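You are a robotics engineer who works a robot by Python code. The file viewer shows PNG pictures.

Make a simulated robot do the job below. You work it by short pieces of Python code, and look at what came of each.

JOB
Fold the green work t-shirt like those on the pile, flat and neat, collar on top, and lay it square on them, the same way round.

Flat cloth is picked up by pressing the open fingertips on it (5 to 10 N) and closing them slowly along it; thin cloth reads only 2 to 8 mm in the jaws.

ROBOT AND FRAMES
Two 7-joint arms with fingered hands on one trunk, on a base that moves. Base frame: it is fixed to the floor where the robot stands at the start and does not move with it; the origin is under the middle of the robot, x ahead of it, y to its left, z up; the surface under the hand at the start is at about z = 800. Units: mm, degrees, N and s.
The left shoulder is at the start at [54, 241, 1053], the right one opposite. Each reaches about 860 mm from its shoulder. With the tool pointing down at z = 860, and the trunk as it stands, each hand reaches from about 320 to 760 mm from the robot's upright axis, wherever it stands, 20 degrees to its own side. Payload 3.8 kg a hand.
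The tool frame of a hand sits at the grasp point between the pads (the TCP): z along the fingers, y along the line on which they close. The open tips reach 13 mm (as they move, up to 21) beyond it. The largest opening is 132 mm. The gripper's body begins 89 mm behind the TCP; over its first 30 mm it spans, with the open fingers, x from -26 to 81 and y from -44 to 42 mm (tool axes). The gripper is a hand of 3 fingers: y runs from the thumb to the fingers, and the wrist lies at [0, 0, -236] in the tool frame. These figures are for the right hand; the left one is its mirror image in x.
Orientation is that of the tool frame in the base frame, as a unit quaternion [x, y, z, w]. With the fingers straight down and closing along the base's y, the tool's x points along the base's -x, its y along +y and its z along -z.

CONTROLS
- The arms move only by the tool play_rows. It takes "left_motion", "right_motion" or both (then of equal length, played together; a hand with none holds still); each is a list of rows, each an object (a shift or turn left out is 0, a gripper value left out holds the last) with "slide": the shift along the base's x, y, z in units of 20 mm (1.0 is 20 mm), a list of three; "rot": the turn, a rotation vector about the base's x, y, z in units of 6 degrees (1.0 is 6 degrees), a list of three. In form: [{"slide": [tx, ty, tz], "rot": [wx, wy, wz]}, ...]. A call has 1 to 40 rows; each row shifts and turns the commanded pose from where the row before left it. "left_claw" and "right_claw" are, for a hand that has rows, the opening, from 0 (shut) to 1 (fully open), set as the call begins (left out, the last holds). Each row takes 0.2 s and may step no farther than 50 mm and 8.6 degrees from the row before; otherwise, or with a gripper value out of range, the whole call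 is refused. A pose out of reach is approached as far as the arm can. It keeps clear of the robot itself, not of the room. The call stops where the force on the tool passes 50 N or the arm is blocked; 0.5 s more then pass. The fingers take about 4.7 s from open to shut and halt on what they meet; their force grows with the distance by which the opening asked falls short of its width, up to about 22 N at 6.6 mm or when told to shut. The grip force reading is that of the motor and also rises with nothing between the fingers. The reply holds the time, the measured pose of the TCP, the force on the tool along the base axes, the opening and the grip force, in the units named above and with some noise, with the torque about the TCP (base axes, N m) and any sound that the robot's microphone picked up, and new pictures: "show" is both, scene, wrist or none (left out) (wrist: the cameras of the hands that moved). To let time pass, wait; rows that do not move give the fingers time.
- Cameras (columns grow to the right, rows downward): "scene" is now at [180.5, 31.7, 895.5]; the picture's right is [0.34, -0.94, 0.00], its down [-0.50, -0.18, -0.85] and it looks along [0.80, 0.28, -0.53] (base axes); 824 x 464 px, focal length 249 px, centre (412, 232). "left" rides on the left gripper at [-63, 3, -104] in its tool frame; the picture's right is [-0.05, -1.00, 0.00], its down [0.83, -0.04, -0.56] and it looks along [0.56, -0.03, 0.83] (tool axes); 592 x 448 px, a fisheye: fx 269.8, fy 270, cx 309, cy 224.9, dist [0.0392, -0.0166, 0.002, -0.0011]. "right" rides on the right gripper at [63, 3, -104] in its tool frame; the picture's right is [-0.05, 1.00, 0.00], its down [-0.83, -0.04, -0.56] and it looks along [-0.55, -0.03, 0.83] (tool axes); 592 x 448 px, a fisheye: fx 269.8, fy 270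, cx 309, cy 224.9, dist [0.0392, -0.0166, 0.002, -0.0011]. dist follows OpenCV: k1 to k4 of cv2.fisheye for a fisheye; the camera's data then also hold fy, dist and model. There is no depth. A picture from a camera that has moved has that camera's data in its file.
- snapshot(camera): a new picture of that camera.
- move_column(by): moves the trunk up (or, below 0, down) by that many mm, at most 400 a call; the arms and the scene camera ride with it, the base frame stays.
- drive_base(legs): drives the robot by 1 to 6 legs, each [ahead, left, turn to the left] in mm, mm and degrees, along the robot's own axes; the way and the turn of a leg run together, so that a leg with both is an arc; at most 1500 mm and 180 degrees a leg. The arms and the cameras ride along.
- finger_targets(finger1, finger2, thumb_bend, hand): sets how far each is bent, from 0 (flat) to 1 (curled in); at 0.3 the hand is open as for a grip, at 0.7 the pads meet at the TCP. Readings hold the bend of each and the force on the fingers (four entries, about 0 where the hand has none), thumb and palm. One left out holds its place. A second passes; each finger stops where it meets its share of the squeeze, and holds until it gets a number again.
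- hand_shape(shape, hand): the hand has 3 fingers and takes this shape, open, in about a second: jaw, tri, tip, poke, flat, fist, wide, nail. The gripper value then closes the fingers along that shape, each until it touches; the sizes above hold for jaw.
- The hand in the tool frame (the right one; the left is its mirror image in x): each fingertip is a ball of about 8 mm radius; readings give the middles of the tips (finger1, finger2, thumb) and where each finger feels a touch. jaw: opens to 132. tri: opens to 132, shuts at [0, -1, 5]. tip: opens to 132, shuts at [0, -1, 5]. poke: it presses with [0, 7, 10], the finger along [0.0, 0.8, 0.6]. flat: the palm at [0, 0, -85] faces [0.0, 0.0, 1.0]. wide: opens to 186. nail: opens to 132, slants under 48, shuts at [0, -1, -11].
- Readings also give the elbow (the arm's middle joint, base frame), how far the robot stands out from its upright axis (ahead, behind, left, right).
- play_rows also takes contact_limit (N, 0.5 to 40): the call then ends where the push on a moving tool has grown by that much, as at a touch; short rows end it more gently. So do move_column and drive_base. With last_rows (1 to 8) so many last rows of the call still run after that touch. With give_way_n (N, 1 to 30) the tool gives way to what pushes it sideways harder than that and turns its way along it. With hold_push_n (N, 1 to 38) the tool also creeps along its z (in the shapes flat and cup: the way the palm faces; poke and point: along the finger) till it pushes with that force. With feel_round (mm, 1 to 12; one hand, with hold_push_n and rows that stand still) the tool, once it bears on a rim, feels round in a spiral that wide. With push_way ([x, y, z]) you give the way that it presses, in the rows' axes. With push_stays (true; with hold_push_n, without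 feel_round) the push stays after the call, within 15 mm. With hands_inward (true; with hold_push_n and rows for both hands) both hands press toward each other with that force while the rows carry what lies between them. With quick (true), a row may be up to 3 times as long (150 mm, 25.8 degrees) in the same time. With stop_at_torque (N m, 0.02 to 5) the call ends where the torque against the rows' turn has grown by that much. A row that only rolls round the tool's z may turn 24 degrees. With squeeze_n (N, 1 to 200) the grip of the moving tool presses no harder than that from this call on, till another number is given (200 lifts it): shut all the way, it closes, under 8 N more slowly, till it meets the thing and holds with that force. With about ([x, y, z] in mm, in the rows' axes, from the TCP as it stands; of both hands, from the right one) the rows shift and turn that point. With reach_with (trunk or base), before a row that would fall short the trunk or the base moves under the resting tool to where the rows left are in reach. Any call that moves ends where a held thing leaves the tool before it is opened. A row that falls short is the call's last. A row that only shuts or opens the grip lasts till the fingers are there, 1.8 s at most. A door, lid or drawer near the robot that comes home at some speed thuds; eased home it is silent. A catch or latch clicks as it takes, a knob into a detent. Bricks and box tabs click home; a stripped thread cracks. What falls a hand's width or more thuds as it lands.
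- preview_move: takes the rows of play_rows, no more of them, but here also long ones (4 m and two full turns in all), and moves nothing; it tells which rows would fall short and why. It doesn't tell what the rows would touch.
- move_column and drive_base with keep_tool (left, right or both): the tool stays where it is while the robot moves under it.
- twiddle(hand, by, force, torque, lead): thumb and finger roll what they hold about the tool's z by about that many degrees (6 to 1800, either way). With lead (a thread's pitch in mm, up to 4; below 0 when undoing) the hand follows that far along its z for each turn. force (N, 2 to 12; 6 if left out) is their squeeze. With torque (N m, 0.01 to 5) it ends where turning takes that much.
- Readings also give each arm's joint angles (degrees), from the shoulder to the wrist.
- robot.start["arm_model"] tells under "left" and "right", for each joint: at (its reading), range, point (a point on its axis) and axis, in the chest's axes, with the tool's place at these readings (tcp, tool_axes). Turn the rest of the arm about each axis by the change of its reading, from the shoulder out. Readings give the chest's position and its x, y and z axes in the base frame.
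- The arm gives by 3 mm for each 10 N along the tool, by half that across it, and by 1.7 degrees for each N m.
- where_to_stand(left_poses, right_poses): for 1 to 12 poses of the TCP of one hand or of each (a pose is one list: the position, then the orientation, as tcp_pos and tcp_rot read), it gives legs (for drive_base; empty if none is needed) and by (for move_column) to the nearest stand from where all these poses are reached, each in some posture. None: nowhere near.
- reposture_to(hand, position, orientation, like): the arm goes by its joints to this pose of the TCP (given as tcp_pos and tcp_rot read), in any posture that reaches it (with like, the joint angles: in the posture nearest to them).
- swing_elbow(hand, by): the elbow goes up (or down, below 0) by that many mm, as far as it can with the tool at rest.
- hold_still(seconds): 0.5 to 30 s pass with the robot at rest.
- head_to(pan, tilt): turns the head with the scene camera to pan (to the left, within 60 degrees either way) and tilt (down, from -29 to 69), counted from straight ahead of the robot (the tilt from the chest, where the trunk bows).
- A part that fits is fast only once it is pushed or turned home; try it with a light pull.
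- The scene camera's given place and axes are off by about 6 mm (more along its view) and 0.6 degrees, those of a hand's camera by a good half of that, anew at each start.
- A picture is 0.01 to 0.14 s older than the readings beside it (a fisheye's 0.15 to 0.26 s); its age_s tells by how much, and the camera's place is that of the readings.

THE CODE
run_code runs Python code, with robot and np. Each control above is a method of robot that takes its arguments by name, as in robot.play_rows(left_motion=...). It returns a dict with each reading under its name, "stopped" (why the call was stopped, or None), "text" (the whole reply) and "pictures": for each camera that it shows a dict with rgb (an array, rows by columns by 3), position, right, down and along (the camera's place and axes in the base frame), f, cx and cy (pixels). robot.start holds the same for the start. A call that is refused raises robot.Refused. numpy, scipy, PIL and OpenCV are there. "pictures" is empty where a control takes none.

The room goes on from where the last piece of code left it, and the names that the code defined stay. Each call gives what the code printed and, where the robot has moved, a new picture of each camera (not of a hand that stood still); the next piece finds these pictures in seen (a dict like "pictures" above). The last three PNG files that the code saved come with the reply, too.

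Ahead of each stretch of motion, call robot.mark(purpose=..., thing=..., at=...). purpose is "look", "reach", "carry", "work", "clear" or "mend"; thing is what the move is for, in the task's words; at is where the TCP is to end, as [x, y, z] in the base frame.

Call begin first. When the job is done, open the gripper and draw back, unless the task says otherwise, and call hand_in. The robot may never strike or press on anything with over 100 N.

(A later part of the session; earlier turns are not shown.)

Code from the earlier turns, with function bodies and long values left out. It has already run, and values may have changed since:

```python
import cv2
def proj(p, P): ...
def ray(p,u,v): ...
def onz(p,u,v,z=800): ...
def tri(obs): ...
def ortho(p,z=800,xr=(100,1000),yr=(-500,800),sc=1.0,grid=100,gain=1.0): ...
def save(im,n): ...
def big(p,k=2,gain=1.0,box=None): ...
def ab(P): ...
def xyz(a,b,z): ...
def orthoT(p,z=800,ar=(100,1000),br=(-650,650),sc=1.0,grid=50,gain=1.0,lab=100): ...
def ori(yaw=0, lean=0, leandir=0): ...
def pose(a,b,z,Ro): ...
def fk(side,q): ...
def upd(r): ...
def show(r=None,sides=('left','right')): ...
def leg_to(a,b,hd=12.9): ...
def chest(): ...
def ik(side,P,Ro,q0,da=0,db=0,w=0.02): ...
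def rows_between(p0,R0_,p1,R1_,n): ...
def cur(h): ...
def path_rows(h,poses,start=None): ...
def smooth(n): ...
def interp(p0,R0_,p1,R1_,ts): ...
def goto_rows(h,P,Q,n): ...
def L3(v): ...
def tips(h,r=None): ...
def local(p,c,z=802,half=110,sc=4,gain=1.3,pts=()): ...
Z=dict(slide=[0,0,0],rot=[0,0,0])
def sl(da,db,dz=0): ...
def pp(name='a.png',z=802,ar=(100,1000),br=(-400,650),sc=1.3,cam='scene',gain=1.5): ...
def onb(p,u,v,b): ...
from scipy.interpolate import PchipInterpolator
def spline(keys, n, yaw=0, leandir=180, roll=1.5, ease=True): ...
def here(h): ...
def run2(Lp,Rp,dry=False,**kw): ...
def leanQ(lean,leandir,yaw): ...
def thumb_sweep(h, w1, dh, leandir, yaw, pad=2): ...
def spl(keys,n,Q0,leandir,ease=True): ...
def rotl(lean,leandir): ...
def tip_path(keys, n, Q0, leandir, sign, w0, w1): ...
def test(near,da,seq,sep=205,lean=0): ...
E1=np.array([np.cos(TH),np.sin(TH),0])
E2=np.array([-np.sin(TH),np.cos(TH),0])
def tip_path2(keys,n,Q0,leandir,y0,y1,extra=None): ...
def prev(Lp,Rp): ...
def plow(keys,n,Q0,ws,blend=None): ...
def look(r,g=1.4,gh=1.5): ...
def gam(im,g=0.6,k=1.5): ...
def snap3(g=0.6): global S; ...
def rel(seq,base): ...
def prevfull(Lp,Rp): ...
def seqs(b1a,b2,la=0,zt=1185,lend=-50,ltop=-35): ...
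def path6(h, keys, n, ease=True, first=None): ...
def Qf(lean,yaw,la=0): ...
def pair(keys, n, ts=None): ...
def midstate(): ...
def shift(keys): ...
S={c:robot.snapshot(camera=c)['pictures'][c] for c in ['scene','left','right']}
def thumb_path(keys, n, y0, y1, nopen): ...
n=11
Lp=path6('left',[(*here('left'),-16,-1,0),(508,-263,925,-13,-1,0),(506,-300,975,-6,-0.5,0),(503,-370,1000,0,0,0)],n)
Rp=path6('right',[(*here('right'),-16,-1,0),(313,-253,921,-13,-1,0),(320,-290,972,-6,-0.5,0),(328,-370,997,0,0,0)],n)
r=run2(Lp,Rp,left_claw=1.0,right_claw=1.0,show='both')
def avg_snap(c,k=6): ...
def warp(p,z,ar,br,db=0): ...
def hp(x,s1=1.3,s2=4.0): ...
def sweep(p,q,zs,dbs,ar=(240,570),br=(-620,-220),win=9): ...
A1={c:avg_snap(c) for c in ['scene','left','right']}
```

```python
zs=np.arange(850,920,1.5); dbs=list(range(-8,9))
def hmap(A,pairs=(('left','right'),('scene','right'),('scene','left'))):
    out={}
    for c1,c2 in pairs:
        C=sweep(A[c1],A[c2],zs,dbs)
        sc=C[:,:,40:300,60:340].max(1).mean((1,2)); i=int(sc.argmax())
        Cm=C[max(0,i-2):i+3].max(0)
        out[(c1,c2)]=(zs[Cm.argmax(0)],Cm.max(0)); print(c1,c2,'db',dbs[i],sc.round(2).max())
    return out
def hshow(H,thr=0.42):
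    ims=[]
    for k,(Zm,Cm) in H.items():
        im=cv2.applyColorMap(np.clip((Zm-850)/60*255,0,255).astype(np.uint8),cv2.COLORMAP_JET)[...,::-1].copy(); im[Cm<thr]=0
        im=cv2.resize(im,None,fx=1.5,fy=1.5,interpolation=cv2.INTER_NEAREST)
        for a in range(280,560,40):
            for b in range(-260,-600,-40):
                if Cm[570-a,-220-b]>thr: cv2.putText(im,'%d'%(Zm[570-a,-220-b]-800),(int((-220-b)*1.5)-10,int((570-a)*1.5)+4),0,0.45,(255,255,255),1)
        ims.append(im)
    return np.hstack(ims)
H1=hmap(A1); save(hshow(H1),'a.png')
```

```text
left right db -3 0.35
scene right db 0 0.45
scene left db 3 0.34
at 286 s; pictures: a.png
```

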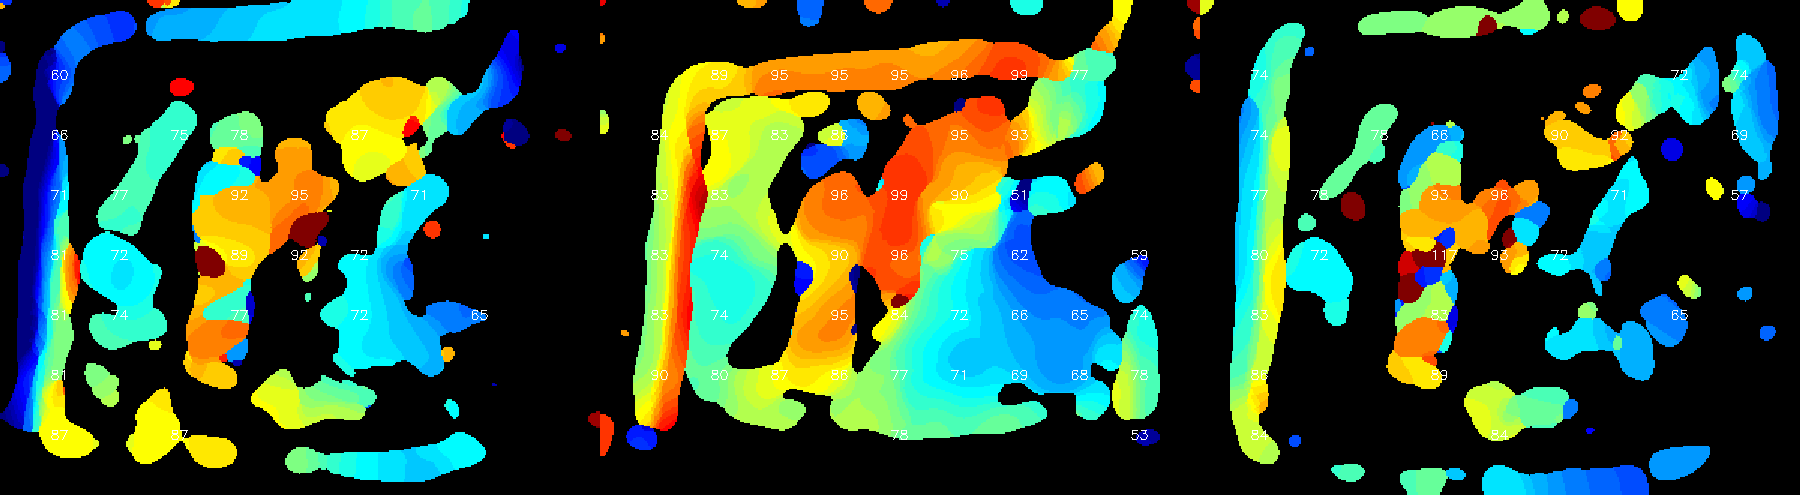

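```python
robot.mark(purpose="work",thing="green t-shirt: pat the ridge flat",at=L3(xyz(356,-364,870)))
n=13
Lp=path6('left',[(*here('left'),0,0,0),(488,-410,965,0,22,0),(471,-446,915,0,42,0)],n)
Rp=path6('right',[(*here('right'),0,0,0),(343,-366,962,0,0,0),(356,-364,913,0,0,0)],n)
r=run2(Lp,Rp,left_claw=56/132,right_claw=30/132)
if r:
    rows=[sl(0,0,-5)]*11
    r=upd(robot.play_rows(left_motion=rows,right_motion=rows,contact_limit=4,show='both')); show()
    snap3()
```

```text
t 289.2 stopped None
left ab [ 471.2 -446.1  915.7] z [ 0.02 -0.01 -1.  ] y [-0.67  0.74 -0.02] F [ 0.2  0.  -0.2] w 55.5 g 0.0 
   tips [[-11.5, 35.8, 5.2], [12.6, 34.7, 4.7], [-0.3, -36.4, 4.2]] ff [0.0, 0.0, 0.0, 0.0, 0.0, 0.0] 
   q [115.4, 20.2, -97.9, 79.3, -72.5, 68.2, 30.0] elb [ 378. -174. 1249.]
right ab [ 355.8 -363.5  912.8] z [-0.   -0.03 -1.  ] y [-0.    1.   -0.03] F [ 0.5 -0.5  0.8] w 28.9 g 0.1 
   tips [[11.7, 22.4, 5.0], [-11.5, 22.5, 5.4], [0.2, -24.3, 3.4]] ff [0.0, 0.0, 0.0, 0.0, 0.0, 0.0] 
   q [125.3, 34.2, -108.6, 116.5, 104.5, -55.4, 7.3] elb [ 360. -603. 1319.]
base ab [  21. -354.] 18.5 chest [  21. -356. 1168.] [0.9286, 0.3075, -0.208] [-463.0, 18.0]
t 291.2 stopped stopped in row 7 (left hand): the force on the tool changed by as much as was asked; the commanded pose now lies on the row's line, as far along as the tool got
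left ab [ 471.2 -446.1  889.3] z [ 0.02 -0.01 -1.  ] y [-0.67  0.74 -0.02] F [0.  0.4 3.4] w 55.1 g 0.1 
   tips [[-11.6, 36.7, 6.5], [12.0, 36.1, 6.4], [-0.3, -36.4, 4.2]] ff [0.0, 0.0, 0.1, 0.0, 0.0, 0.0] 
   q [112.9, 18.7, -99.3, 78.2, -74.3, 66.3, 30.1] elb [ 380. -178. 1233.]
right ab [ 355.1 -364.2  885. ] z [-0.   -0.03 -1.  ] y [-0.    1.   -0.03] F [ 0.4 -0.4  1.9] w 28.9 g 0.0 
   tips [[11.7, 22.4, 5.0], [-11.5, 22.5, 5.4], [0.2, -24.3, 3.4]] ff [0.1, 0.0, 0.0, 0.0, 0.0, 0.0] 
   q [123.1, 31.8, -111.1, 115.7, 100.9, -52.8, 9.2] elb [ 366. -594. 1304.]
base ab [  21. -354.] 18.5 chest [  20. -356. 1168.] [0.9289, 0.3076, -0.2064] [-464.0, 18.0]
at 291 s; pictures: scene, right, left, a.png, b.png
```

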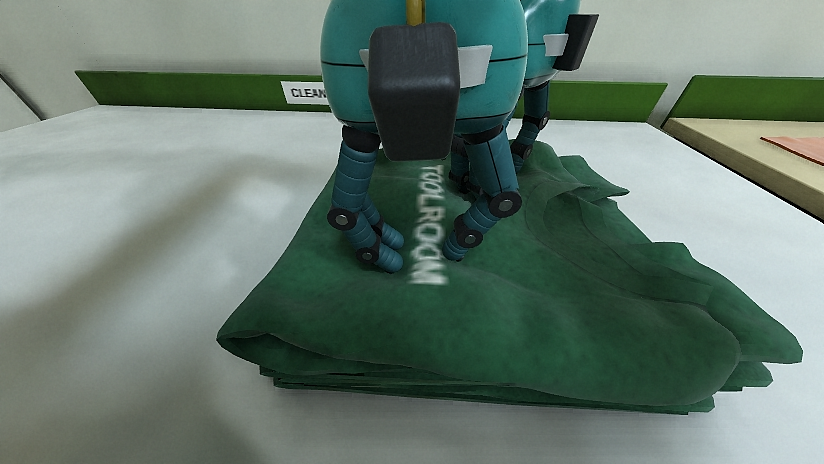

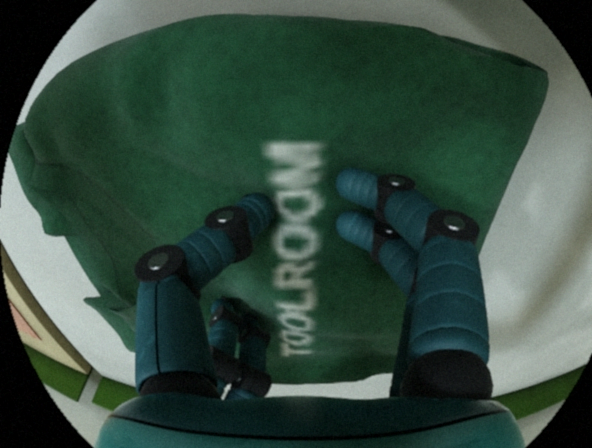

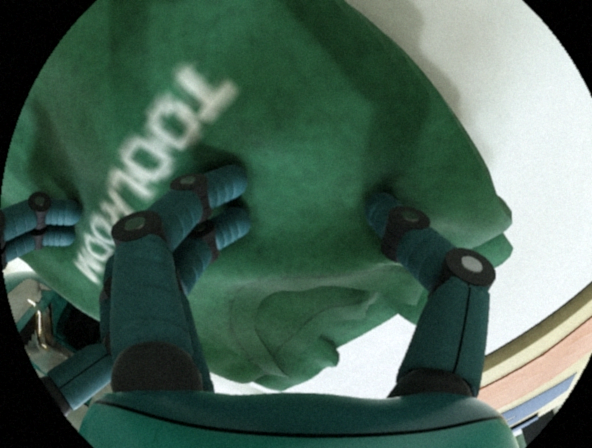

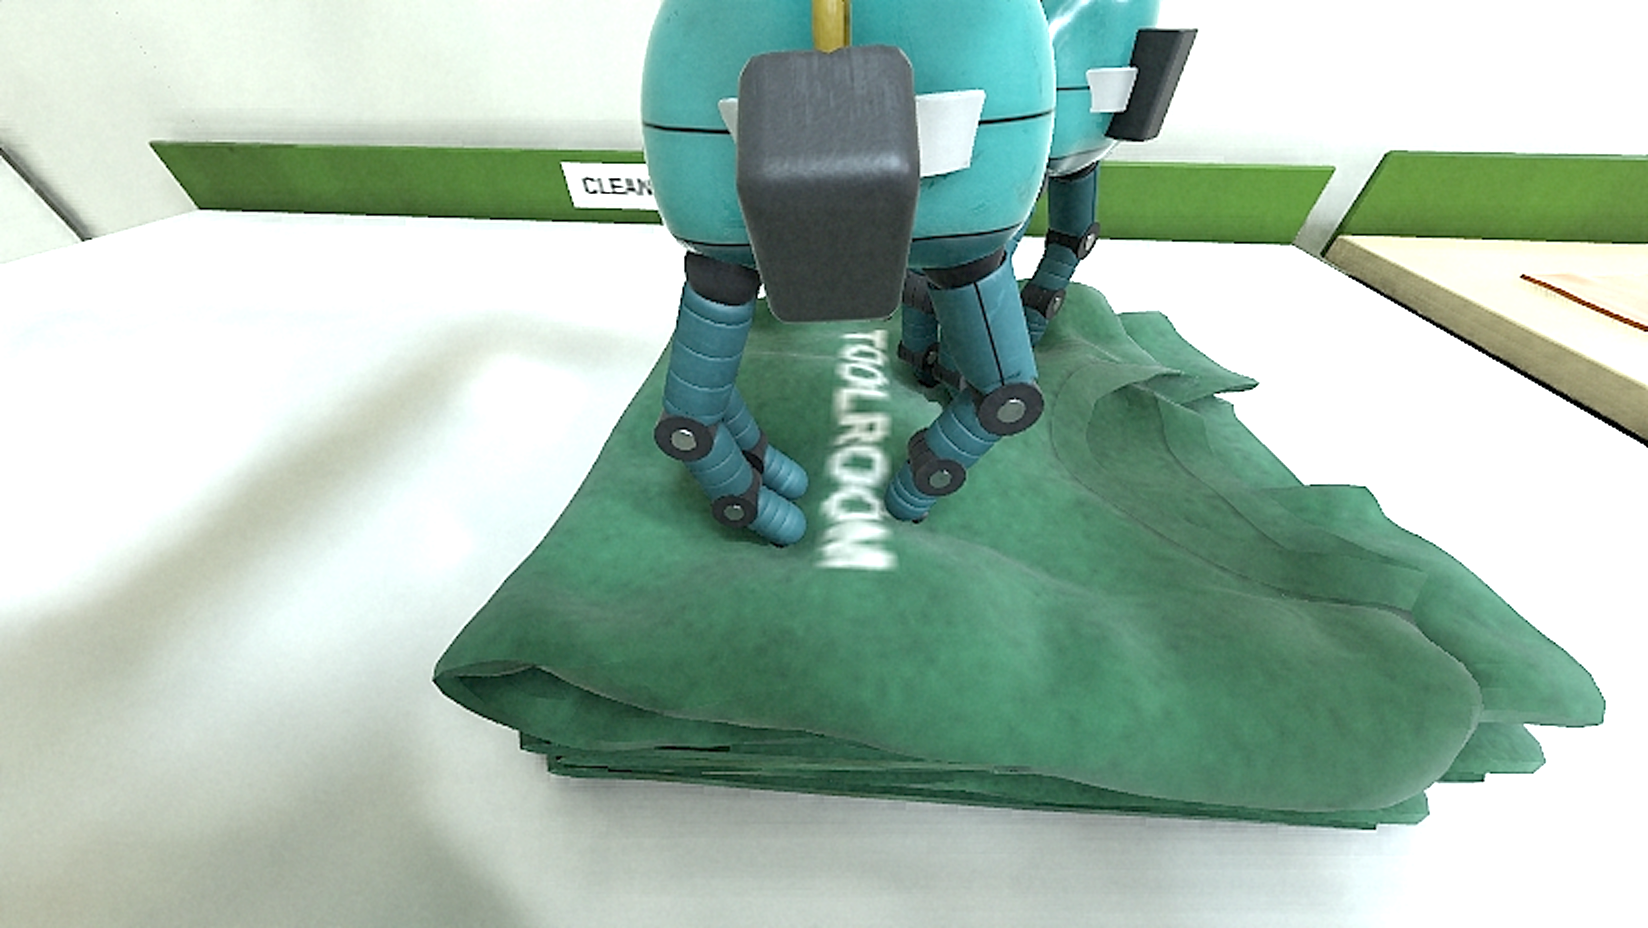

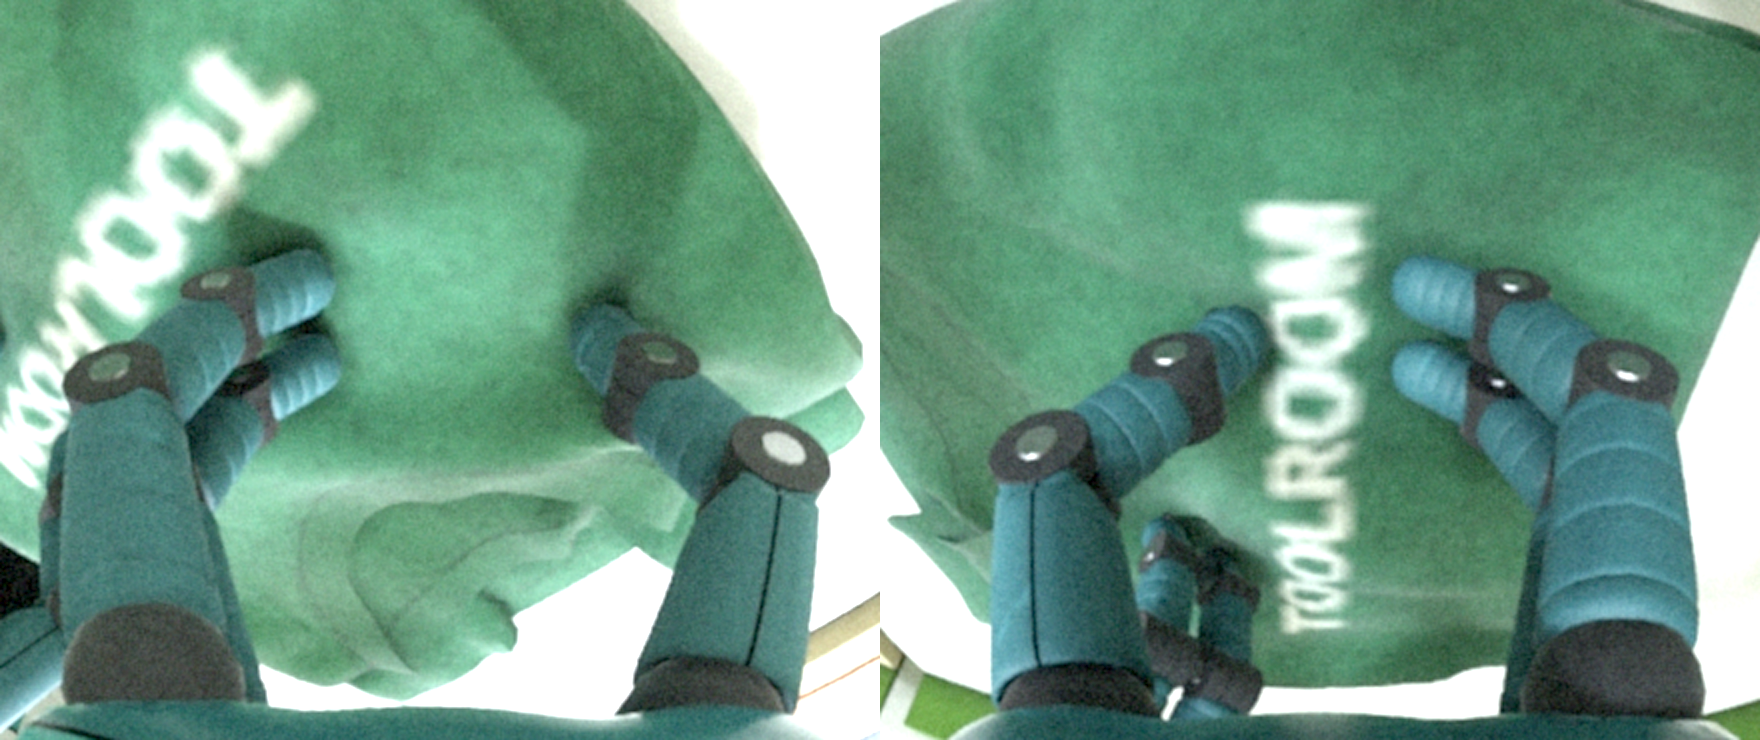

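```python
r=upd(robot.play_rows(left_motion=[Z]*8,right_motion=[Z]*8,hold_push_n=12,show='scene')); show()
save(gam(big(r['pictures']['scene'],2,1),0.75,1.4),'c.png')
n=10
Lp=path6('left',[(*here('left'),0,42,0),(471,-446,905,0,42,0),(484,-440,945,0,28,0),(503,-420,985,0,10,0)],n)
Rp=path6('right',[(*here('right'),0,0,0),(355,-364,902,0,0,0),(346,-350,942,0,0,0),(332,-325,982,0,0,0)],n)
r=run2(Lp,Rp,show='both')
if r:
    robot.hold_still(seconds=1.0); snap3()
```

```text
t 293.8 stopped None
left ab [ 471.6 -446.4  885.9] z [ 0.02 -0.01 -1.  ] y [-0.67  0.74 -0.02] F [ 0.2  1.2 12.4] w 55.9 g 0.1 
   tips [[-12.4, 36.1, 4.4], [12.2, 35.5, 4.6], [-0.3, -36.4, 4.2]] ff [0.0, 0.0, 0.1, 0.0, 0.0, 0.0] 
   q [112.5, 18.4, -99.4, 77.7, -74.4, 66.2, 29.9] elb [ 380. -178. 1230.]
right ab [ 355.3 -363.7  877.2] z [-0.   -0.03 -1.  ] y [-0.    1.   -0.03] F [ 0.9 -1.8 11.4] w 30.0 g 0.0 
   tips [[11.9, 21.5, 4.6], [-11.5, 22.5, 5.4], [0.2, -24.3, 3.4]] ff [0.0, 0.0, 0.0, 0.0, 0.0, 0.0] 
   q [122.2, 31.0, -111.6, 115.2, 99.9, -52.4, 9.7] elb [ 368. -590. 1298.]
base ab [  21. -354.] 18.5 chest [  20. -356. 1168.] [0.9291, 0.3076, -0.2054] [-464.0, 18.0]
t 297.1 stopped None
left ab [ 502.6 -420.1  979.9] z [ 0.   -0.03 -1.  ] y [-0.17  0.98 -0.03] F [ 0.2 -0.1  0. ] w 56.2 g 0.1 
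   tips [[-12.4, 36.1, 4.4], [12.2, 35.5, 4.6], [-0.3, -36.4, 4.2]] ff [0.1, 0.0, 0.1, 0.0, 0.1, 0.0] 
   q [115.8, 25.9, -90.9, 75.6, -70.5, 77.2, -9.6] elb [ 378. -145. 1265.]
right ab [ 332.2 -325.7  978.4] z [-0.   -0.02 -1.  ] y [ 0.    1.   -0.02] F [ 0.3 -0.3  1. ] w 29.6 g 0.0 
   tips [[11.9, 23.8, 6.0], [-11.5, 22.5, 5.4], [0.2, -24.3, 3.4]] ff [0.0, 0.0, 0.1, 0.0, 0.0, 0.0] 
   q [131.5, 32.9, -100.7, 115.3, 113.8, -61.2, 8.0] elb [ 343. -585. 1353.]
base ab [  21. -354.] 18.5 chest [  21. -356. 1168.] [0.9288, 0.3076, -0.2068] [-464.0, 18.0]
at 298 s; pictures: scene, right, left, c.png, a.png, b.png
```

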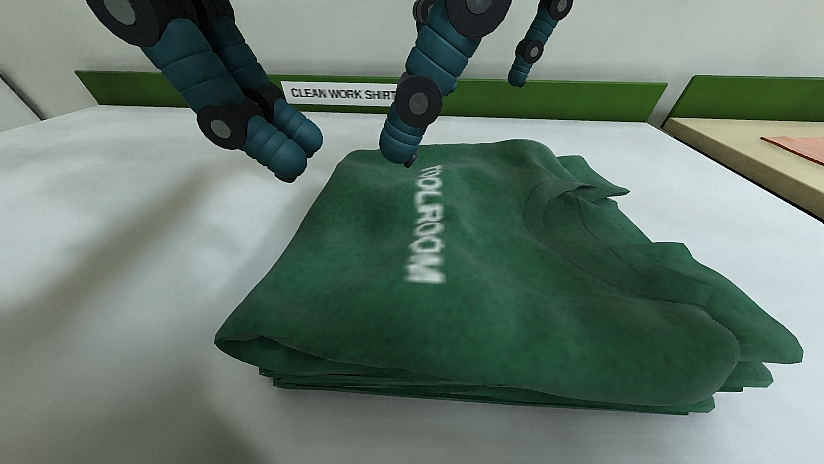

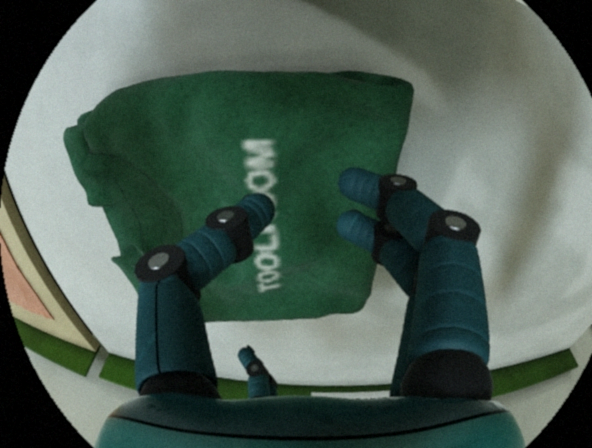

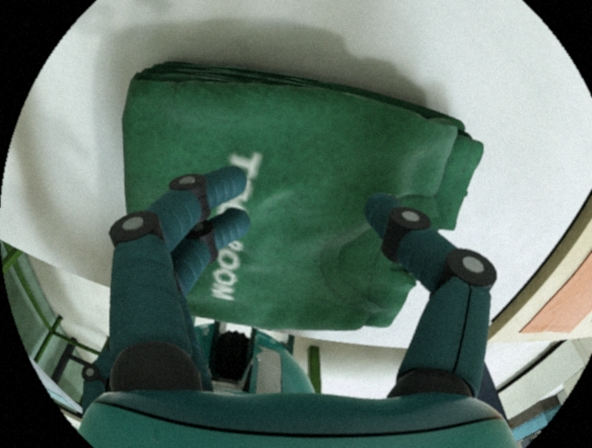

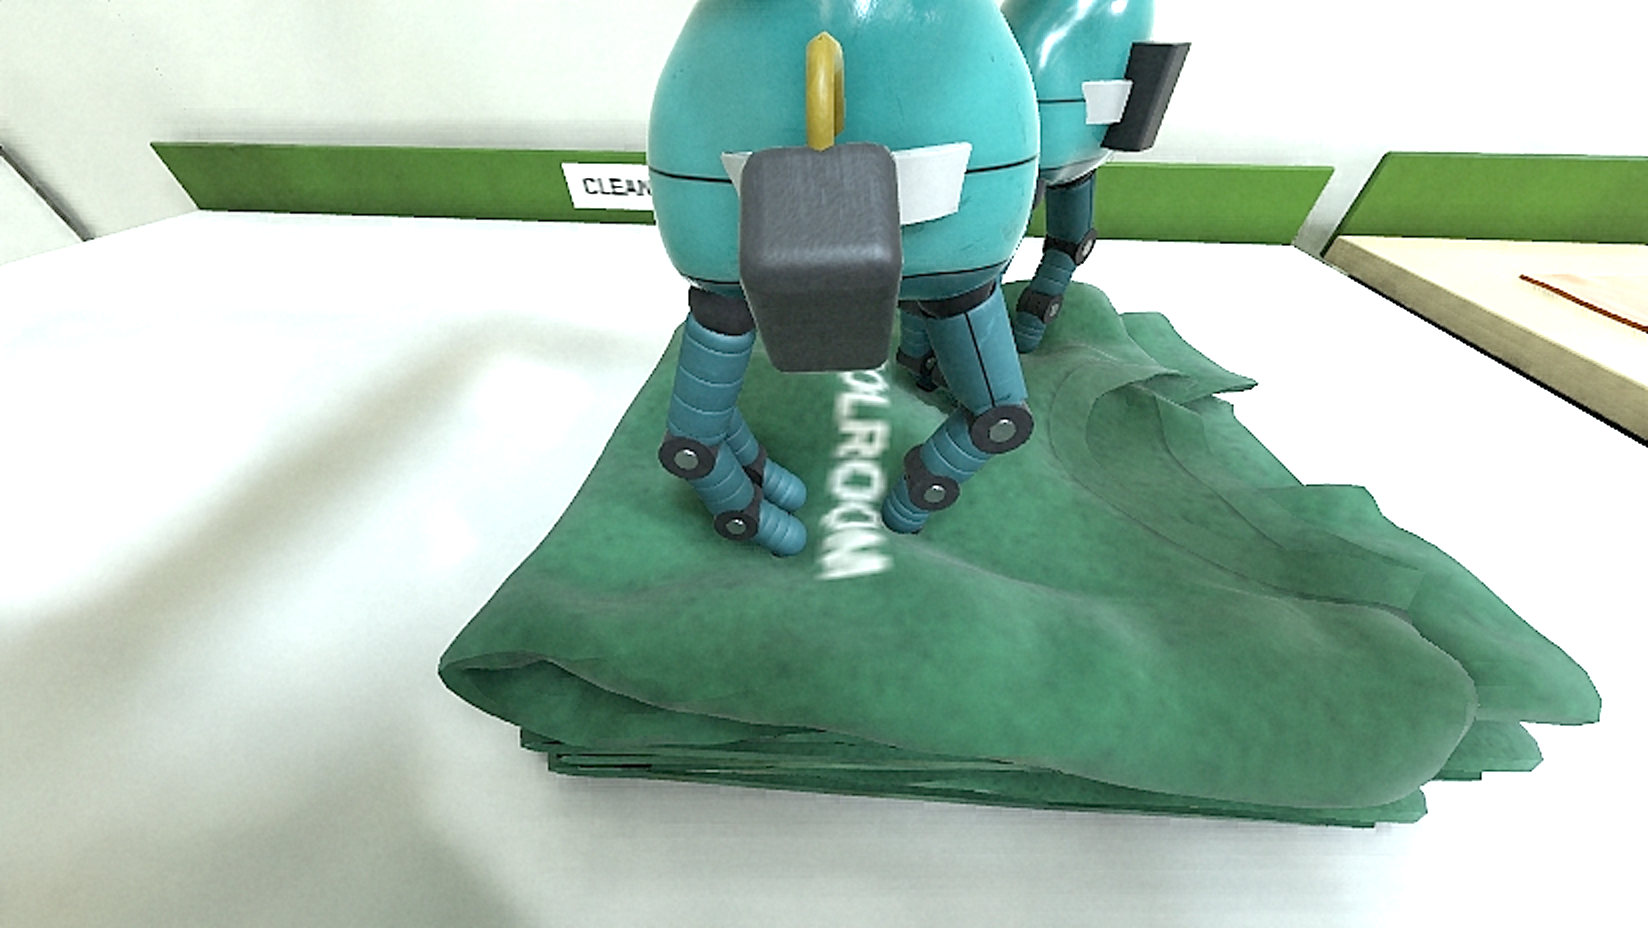

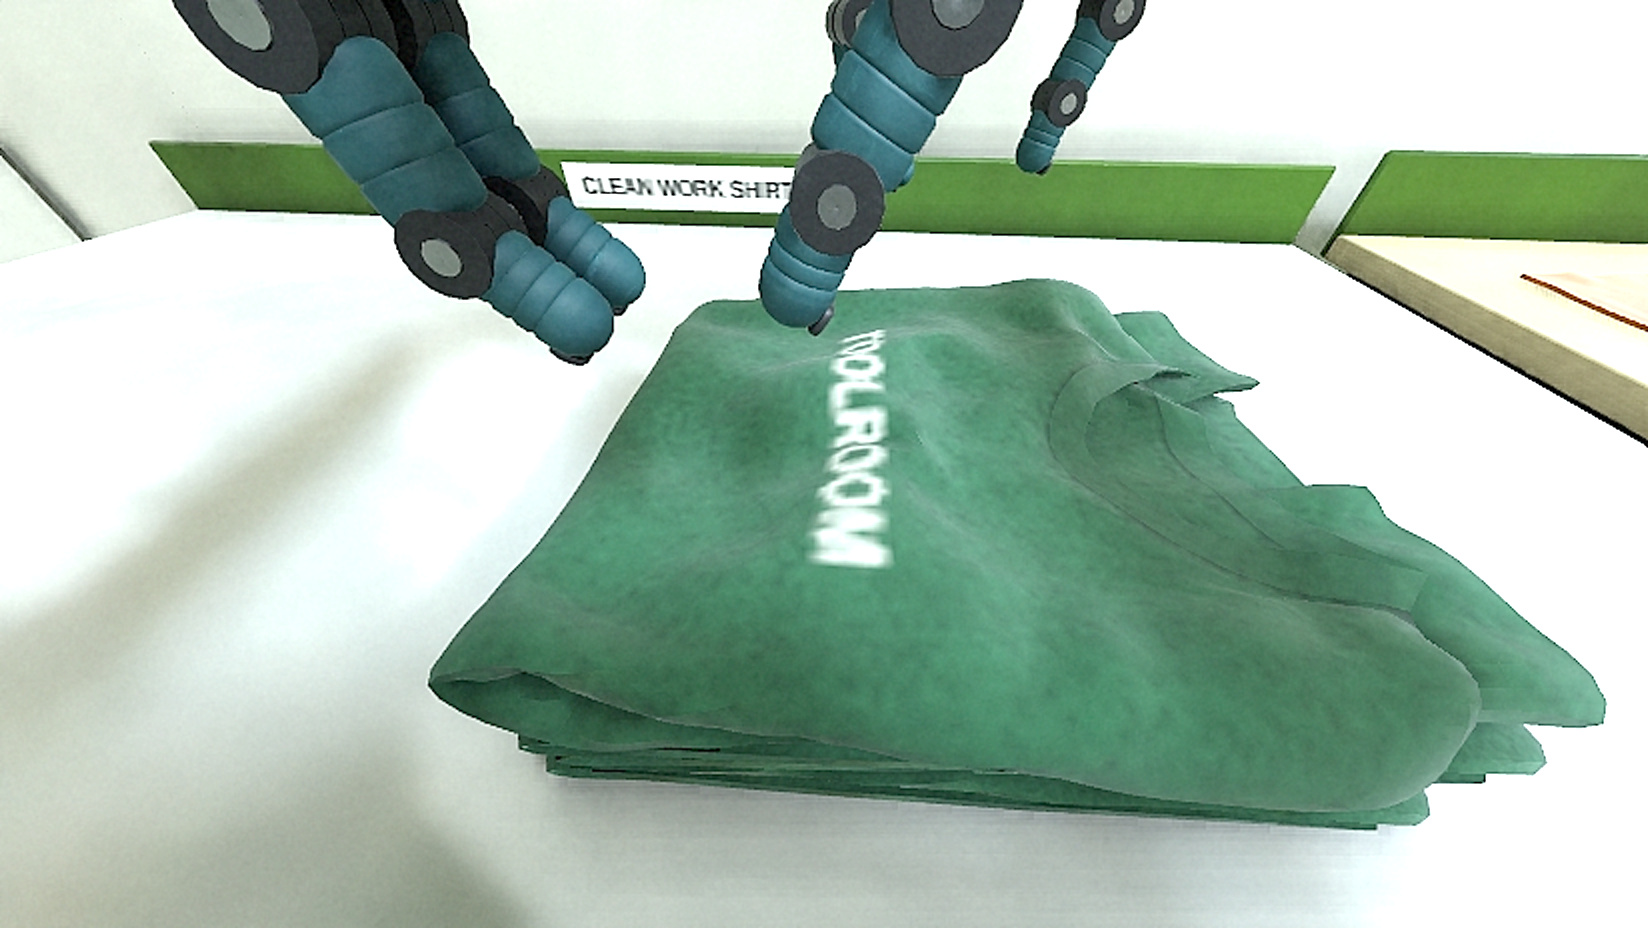

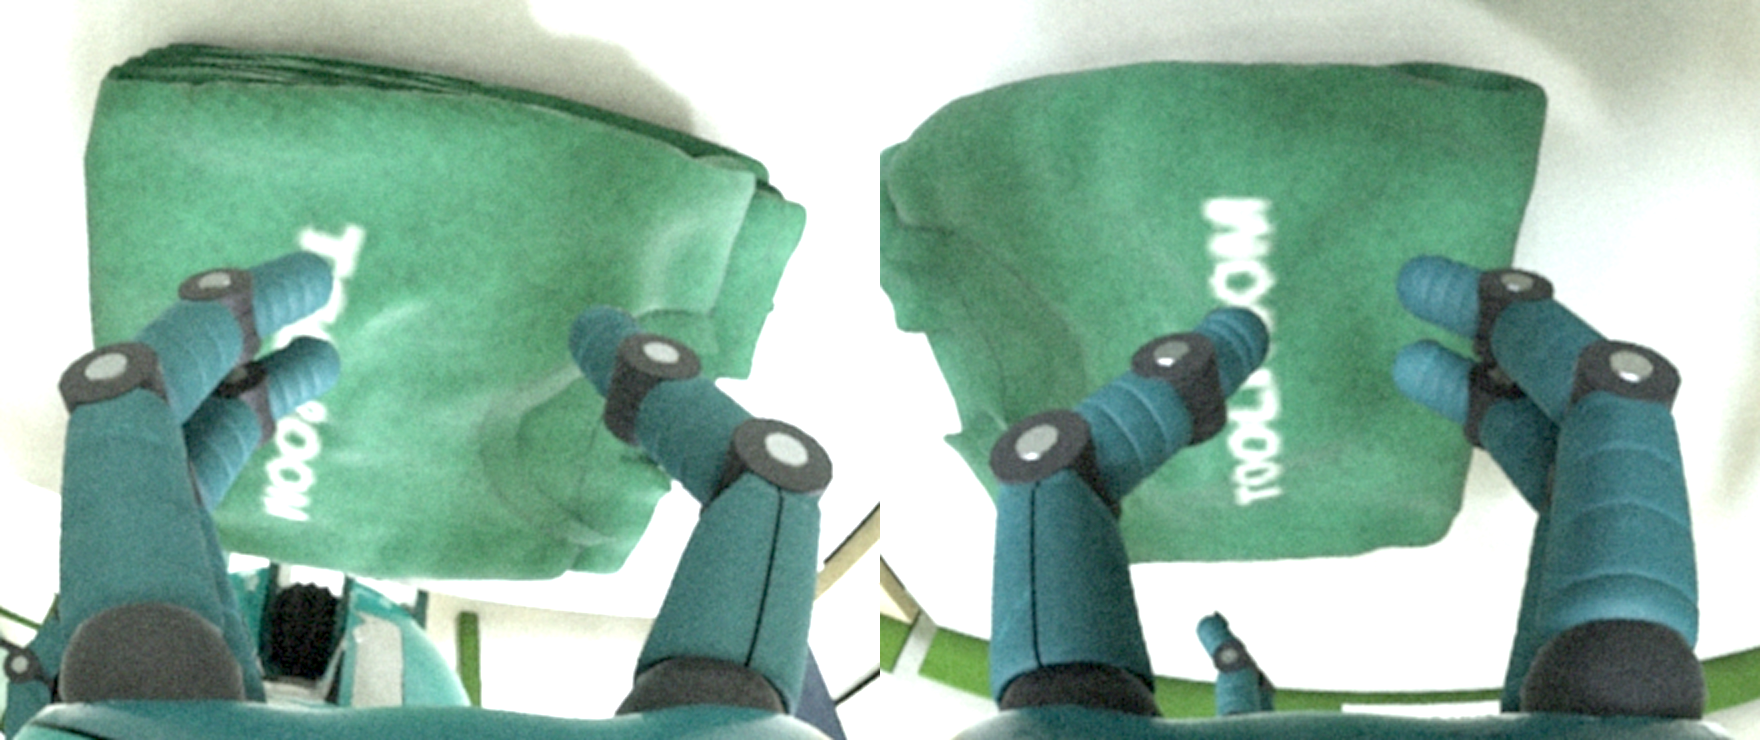

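```python
A2={c:avg_snap(c) for c in ['scene','left','right']}
H2=hmap(A2); save(np.vstack([hshow(H1),hshow(H2)]),'a.png')
```

```text
left right db 0 0.29
scene right db 1 0.38
scene left db 2 0.29
at 298 s; pictures: a.png
```

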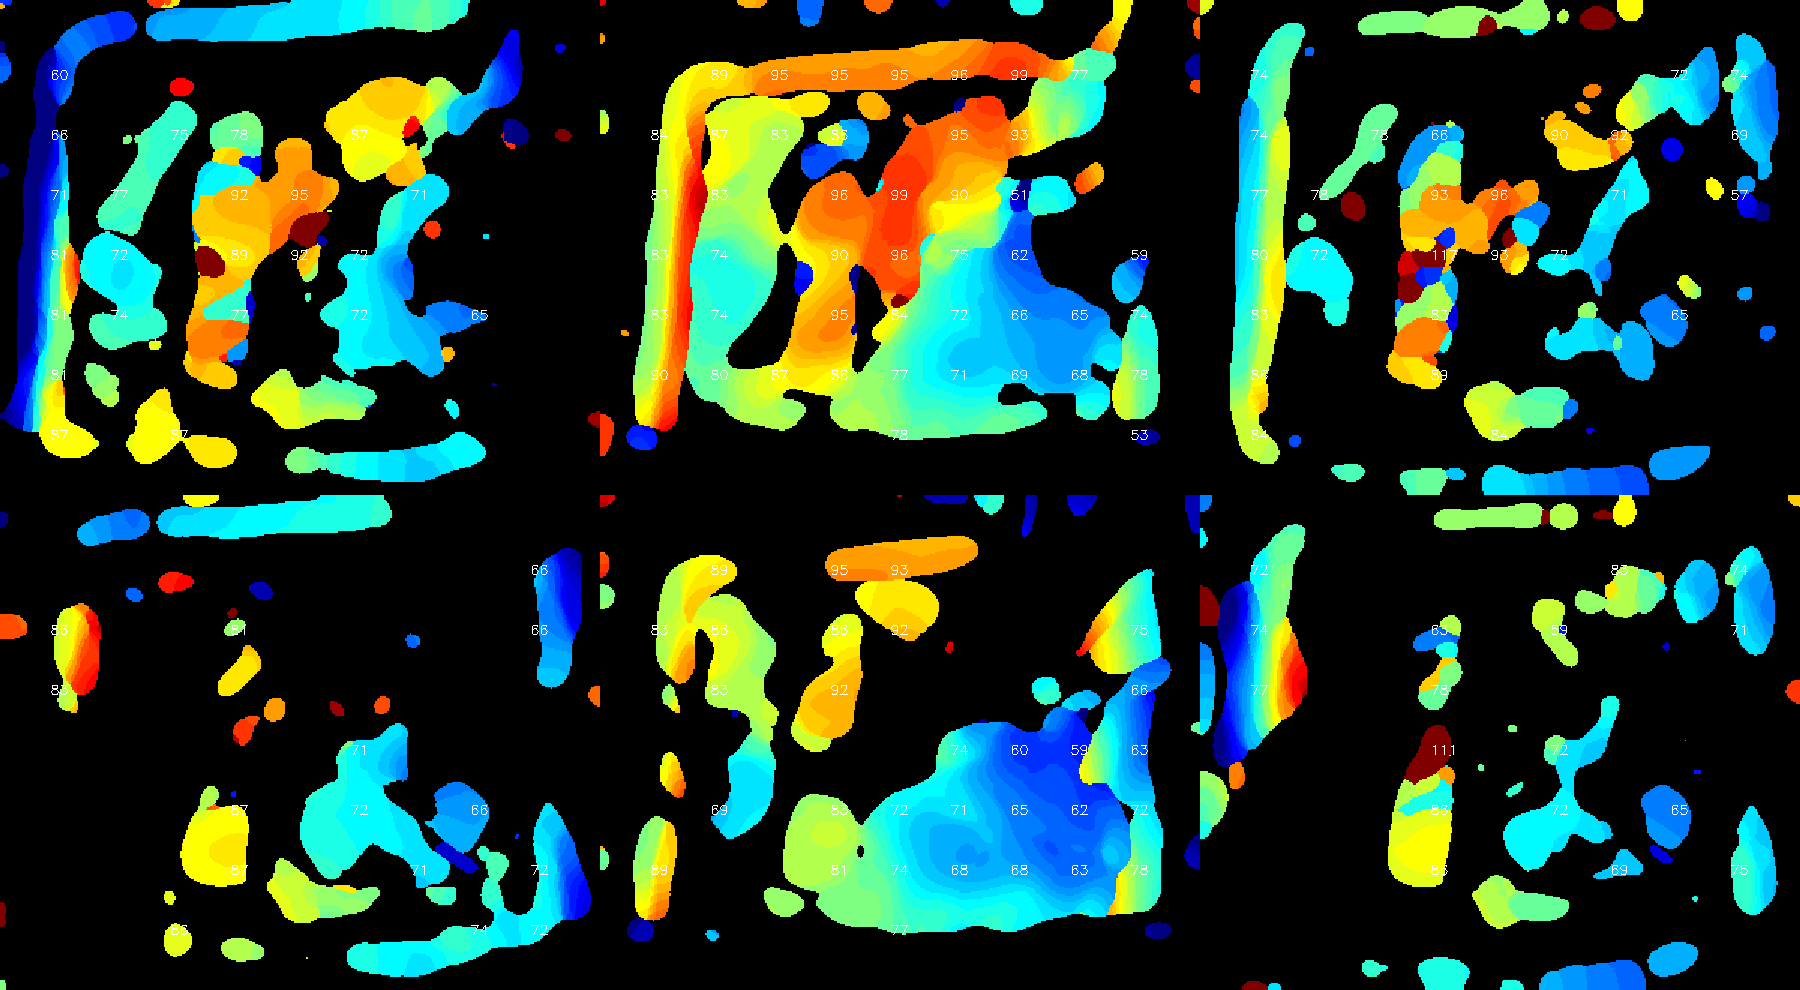

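```python
robot.mark(purpose="work",thing="green t-shirt: pat the far shoulder and the fold flat",at=L3(xyz(298,-280,870)))
n=10
Lp=path6('left',[(*here('left'),0,10,0),(514,-442,950,0,4,0),(523,-455,912,0,0,0)],n)
Rp=path6('right',[(*here('right'),0,0,0),(312,-295,948,0,-2,0),(298,-279,908,0,-4,0)],n)
r=run2(Lp,Rp,left_claw=92/132)
if r:
    rows=[sl(0,0,-5)]*10
    r=upd(robot.play_rows(left_motion=rows,right_motion=rows,contact_limit=4)); show()
    r=upd(robot.play_rows(left_motion=[Z]*8,right_motion=[Z]*8,hold_push_n=12,show='both')); show()
    snap3()
```

```text
t 300.5 stopped None
left ab [ 523.1 -454.2  912. ] z [-0.   -0.02 -1.  ] y [-0.    1.   -0.02] F [-0.   0.2 -0.2] w 88.9 g 0.0 
   tips [[-11.3, 52.4, 4.4], [12.5, 54.0, 4.8], [-0.5, -55.4, 2.9]] ff [0.0, 0.0, 0.1, 0.0, 0.1, 0.0] 
   q [109.7, 14.7, -92.4, 60.7, -73.9, 75.1, -23.9] elb [ 379. -195. 1211.]
right ab [ 297.9 -278.7  908.1] z [ 0.   -0.03 -1.  ] y [ 0.07  1.   -0.03] F [ 0.6 -0.4  1. ] w 29.6 g 0.1 
   tips [[11.9, 23.8, 6.0], [-11.5, 22.5, 5.4], [0.2, -24.3, 3.4]] ff [0.1, 0.0, 0.0, 0.1, 0.0, 0.1] 
   q [129.3, 18.1, -104.3, 111.3, 107.8, -54.1, 22.0] elb [ 349. -508. 1319.]
base ab [  21. -354.] 18.5 chest [  20. -356. 1169.] [0.9291, 0.3076, -0.2053] [-464.0, 18.0]
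t 302.4 stopped stopped in row 7 (left hand): the force on the tool changed by as much as was asked; the commanded pose now lies on the row's line, as far along as the tool got
left ab [ 522.7 -454.1  885.9] z [ 0.   -0.02 -1.  ] y [-0.    1.   -0.02] F [-0.1 -1.   2.5] w 91.6 g 0.0 
   tips [[-11.4, 53.0, 5.5], [12.5, 54.0, 4.8], [-0.5, -55.4, 2.9]] ff [0.0, 0.0, 0.0, 0.1, 0.1, 0.0] 
   q [107.3, 13.2, -93.6, 59.5, -75.4, 73.2, -24.2] elb [ 379. -199. 1196.]
right ab [ 298.  -278.5  880.8] z [-0.   -0.03 -1.  ] y [ 0.07  1.   -0.03] F [0.9 0.3 2.2] w 29.6 g 0.0 
   tips [[11.8, 22.9, 6.0], [-11.8, 22.6, 5.5], [0.2, -24.3, 3.4]] ff [0.1, 0.1, 0.0, 0.1, 0.0, 0.0] 
   q [127.3, 15.6, -107.1, 110.2, 104.8, -51.3, 23.5] elb [ 352. -498. 1304.]
base ab [  21. -354.] 18.5 chest [  20. -356. 1169.] [0.9296, 0.3078, -0.2029] [-465.0, 17.0]
t 304.6 stopped None
left ab [ 522.6 -455.4  882.8] z [ 0.   -0.01 -1.  ] y [-0.    1.   -0.01] F [ 0.2 -0.4 12.5] w 93.5 g 0.0 
   tips [[-12.1, 55.1, 6.2], [12.6, 55.1, 5.5], [-0.5, -55.4, 2.9]] ff [0.1, 0.0, 0.0, 0.0, 0.0, 0.0] 
   q [107.1, 12.4, -93.8, 58.4, -75.6, 73.4, -24.4] elb [ 377. -203. 1194.]
right ab [ 297.9 -278.3  876.8] z [ 0.   -0.03 -1.  ] y [ 0.07  1.   -0.03] F [ 1.5  0.2 11.5] w 31.2 g 0.1 
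   tips [[12.1, 22.3, 5.6], [-11.9, 23.4, 4.8], [0.2, -24.3, 3.4]] ff [0.1, 0.0, 0.1, 0.0, 0.0, 0.0] 
   q [126.8, 15.2, -107.5, 110.1, 104.0, -50.9, 23.9] elb [ 352. -497. 1301.]
base ab [  21. -354.] 18.5 chest [  19. -356. 1169.] [0.9298, 0.3079, -0.2016] [-465.0, 17.0]
at 305 s; pictures: scene, right, left, a.png, b.png
```

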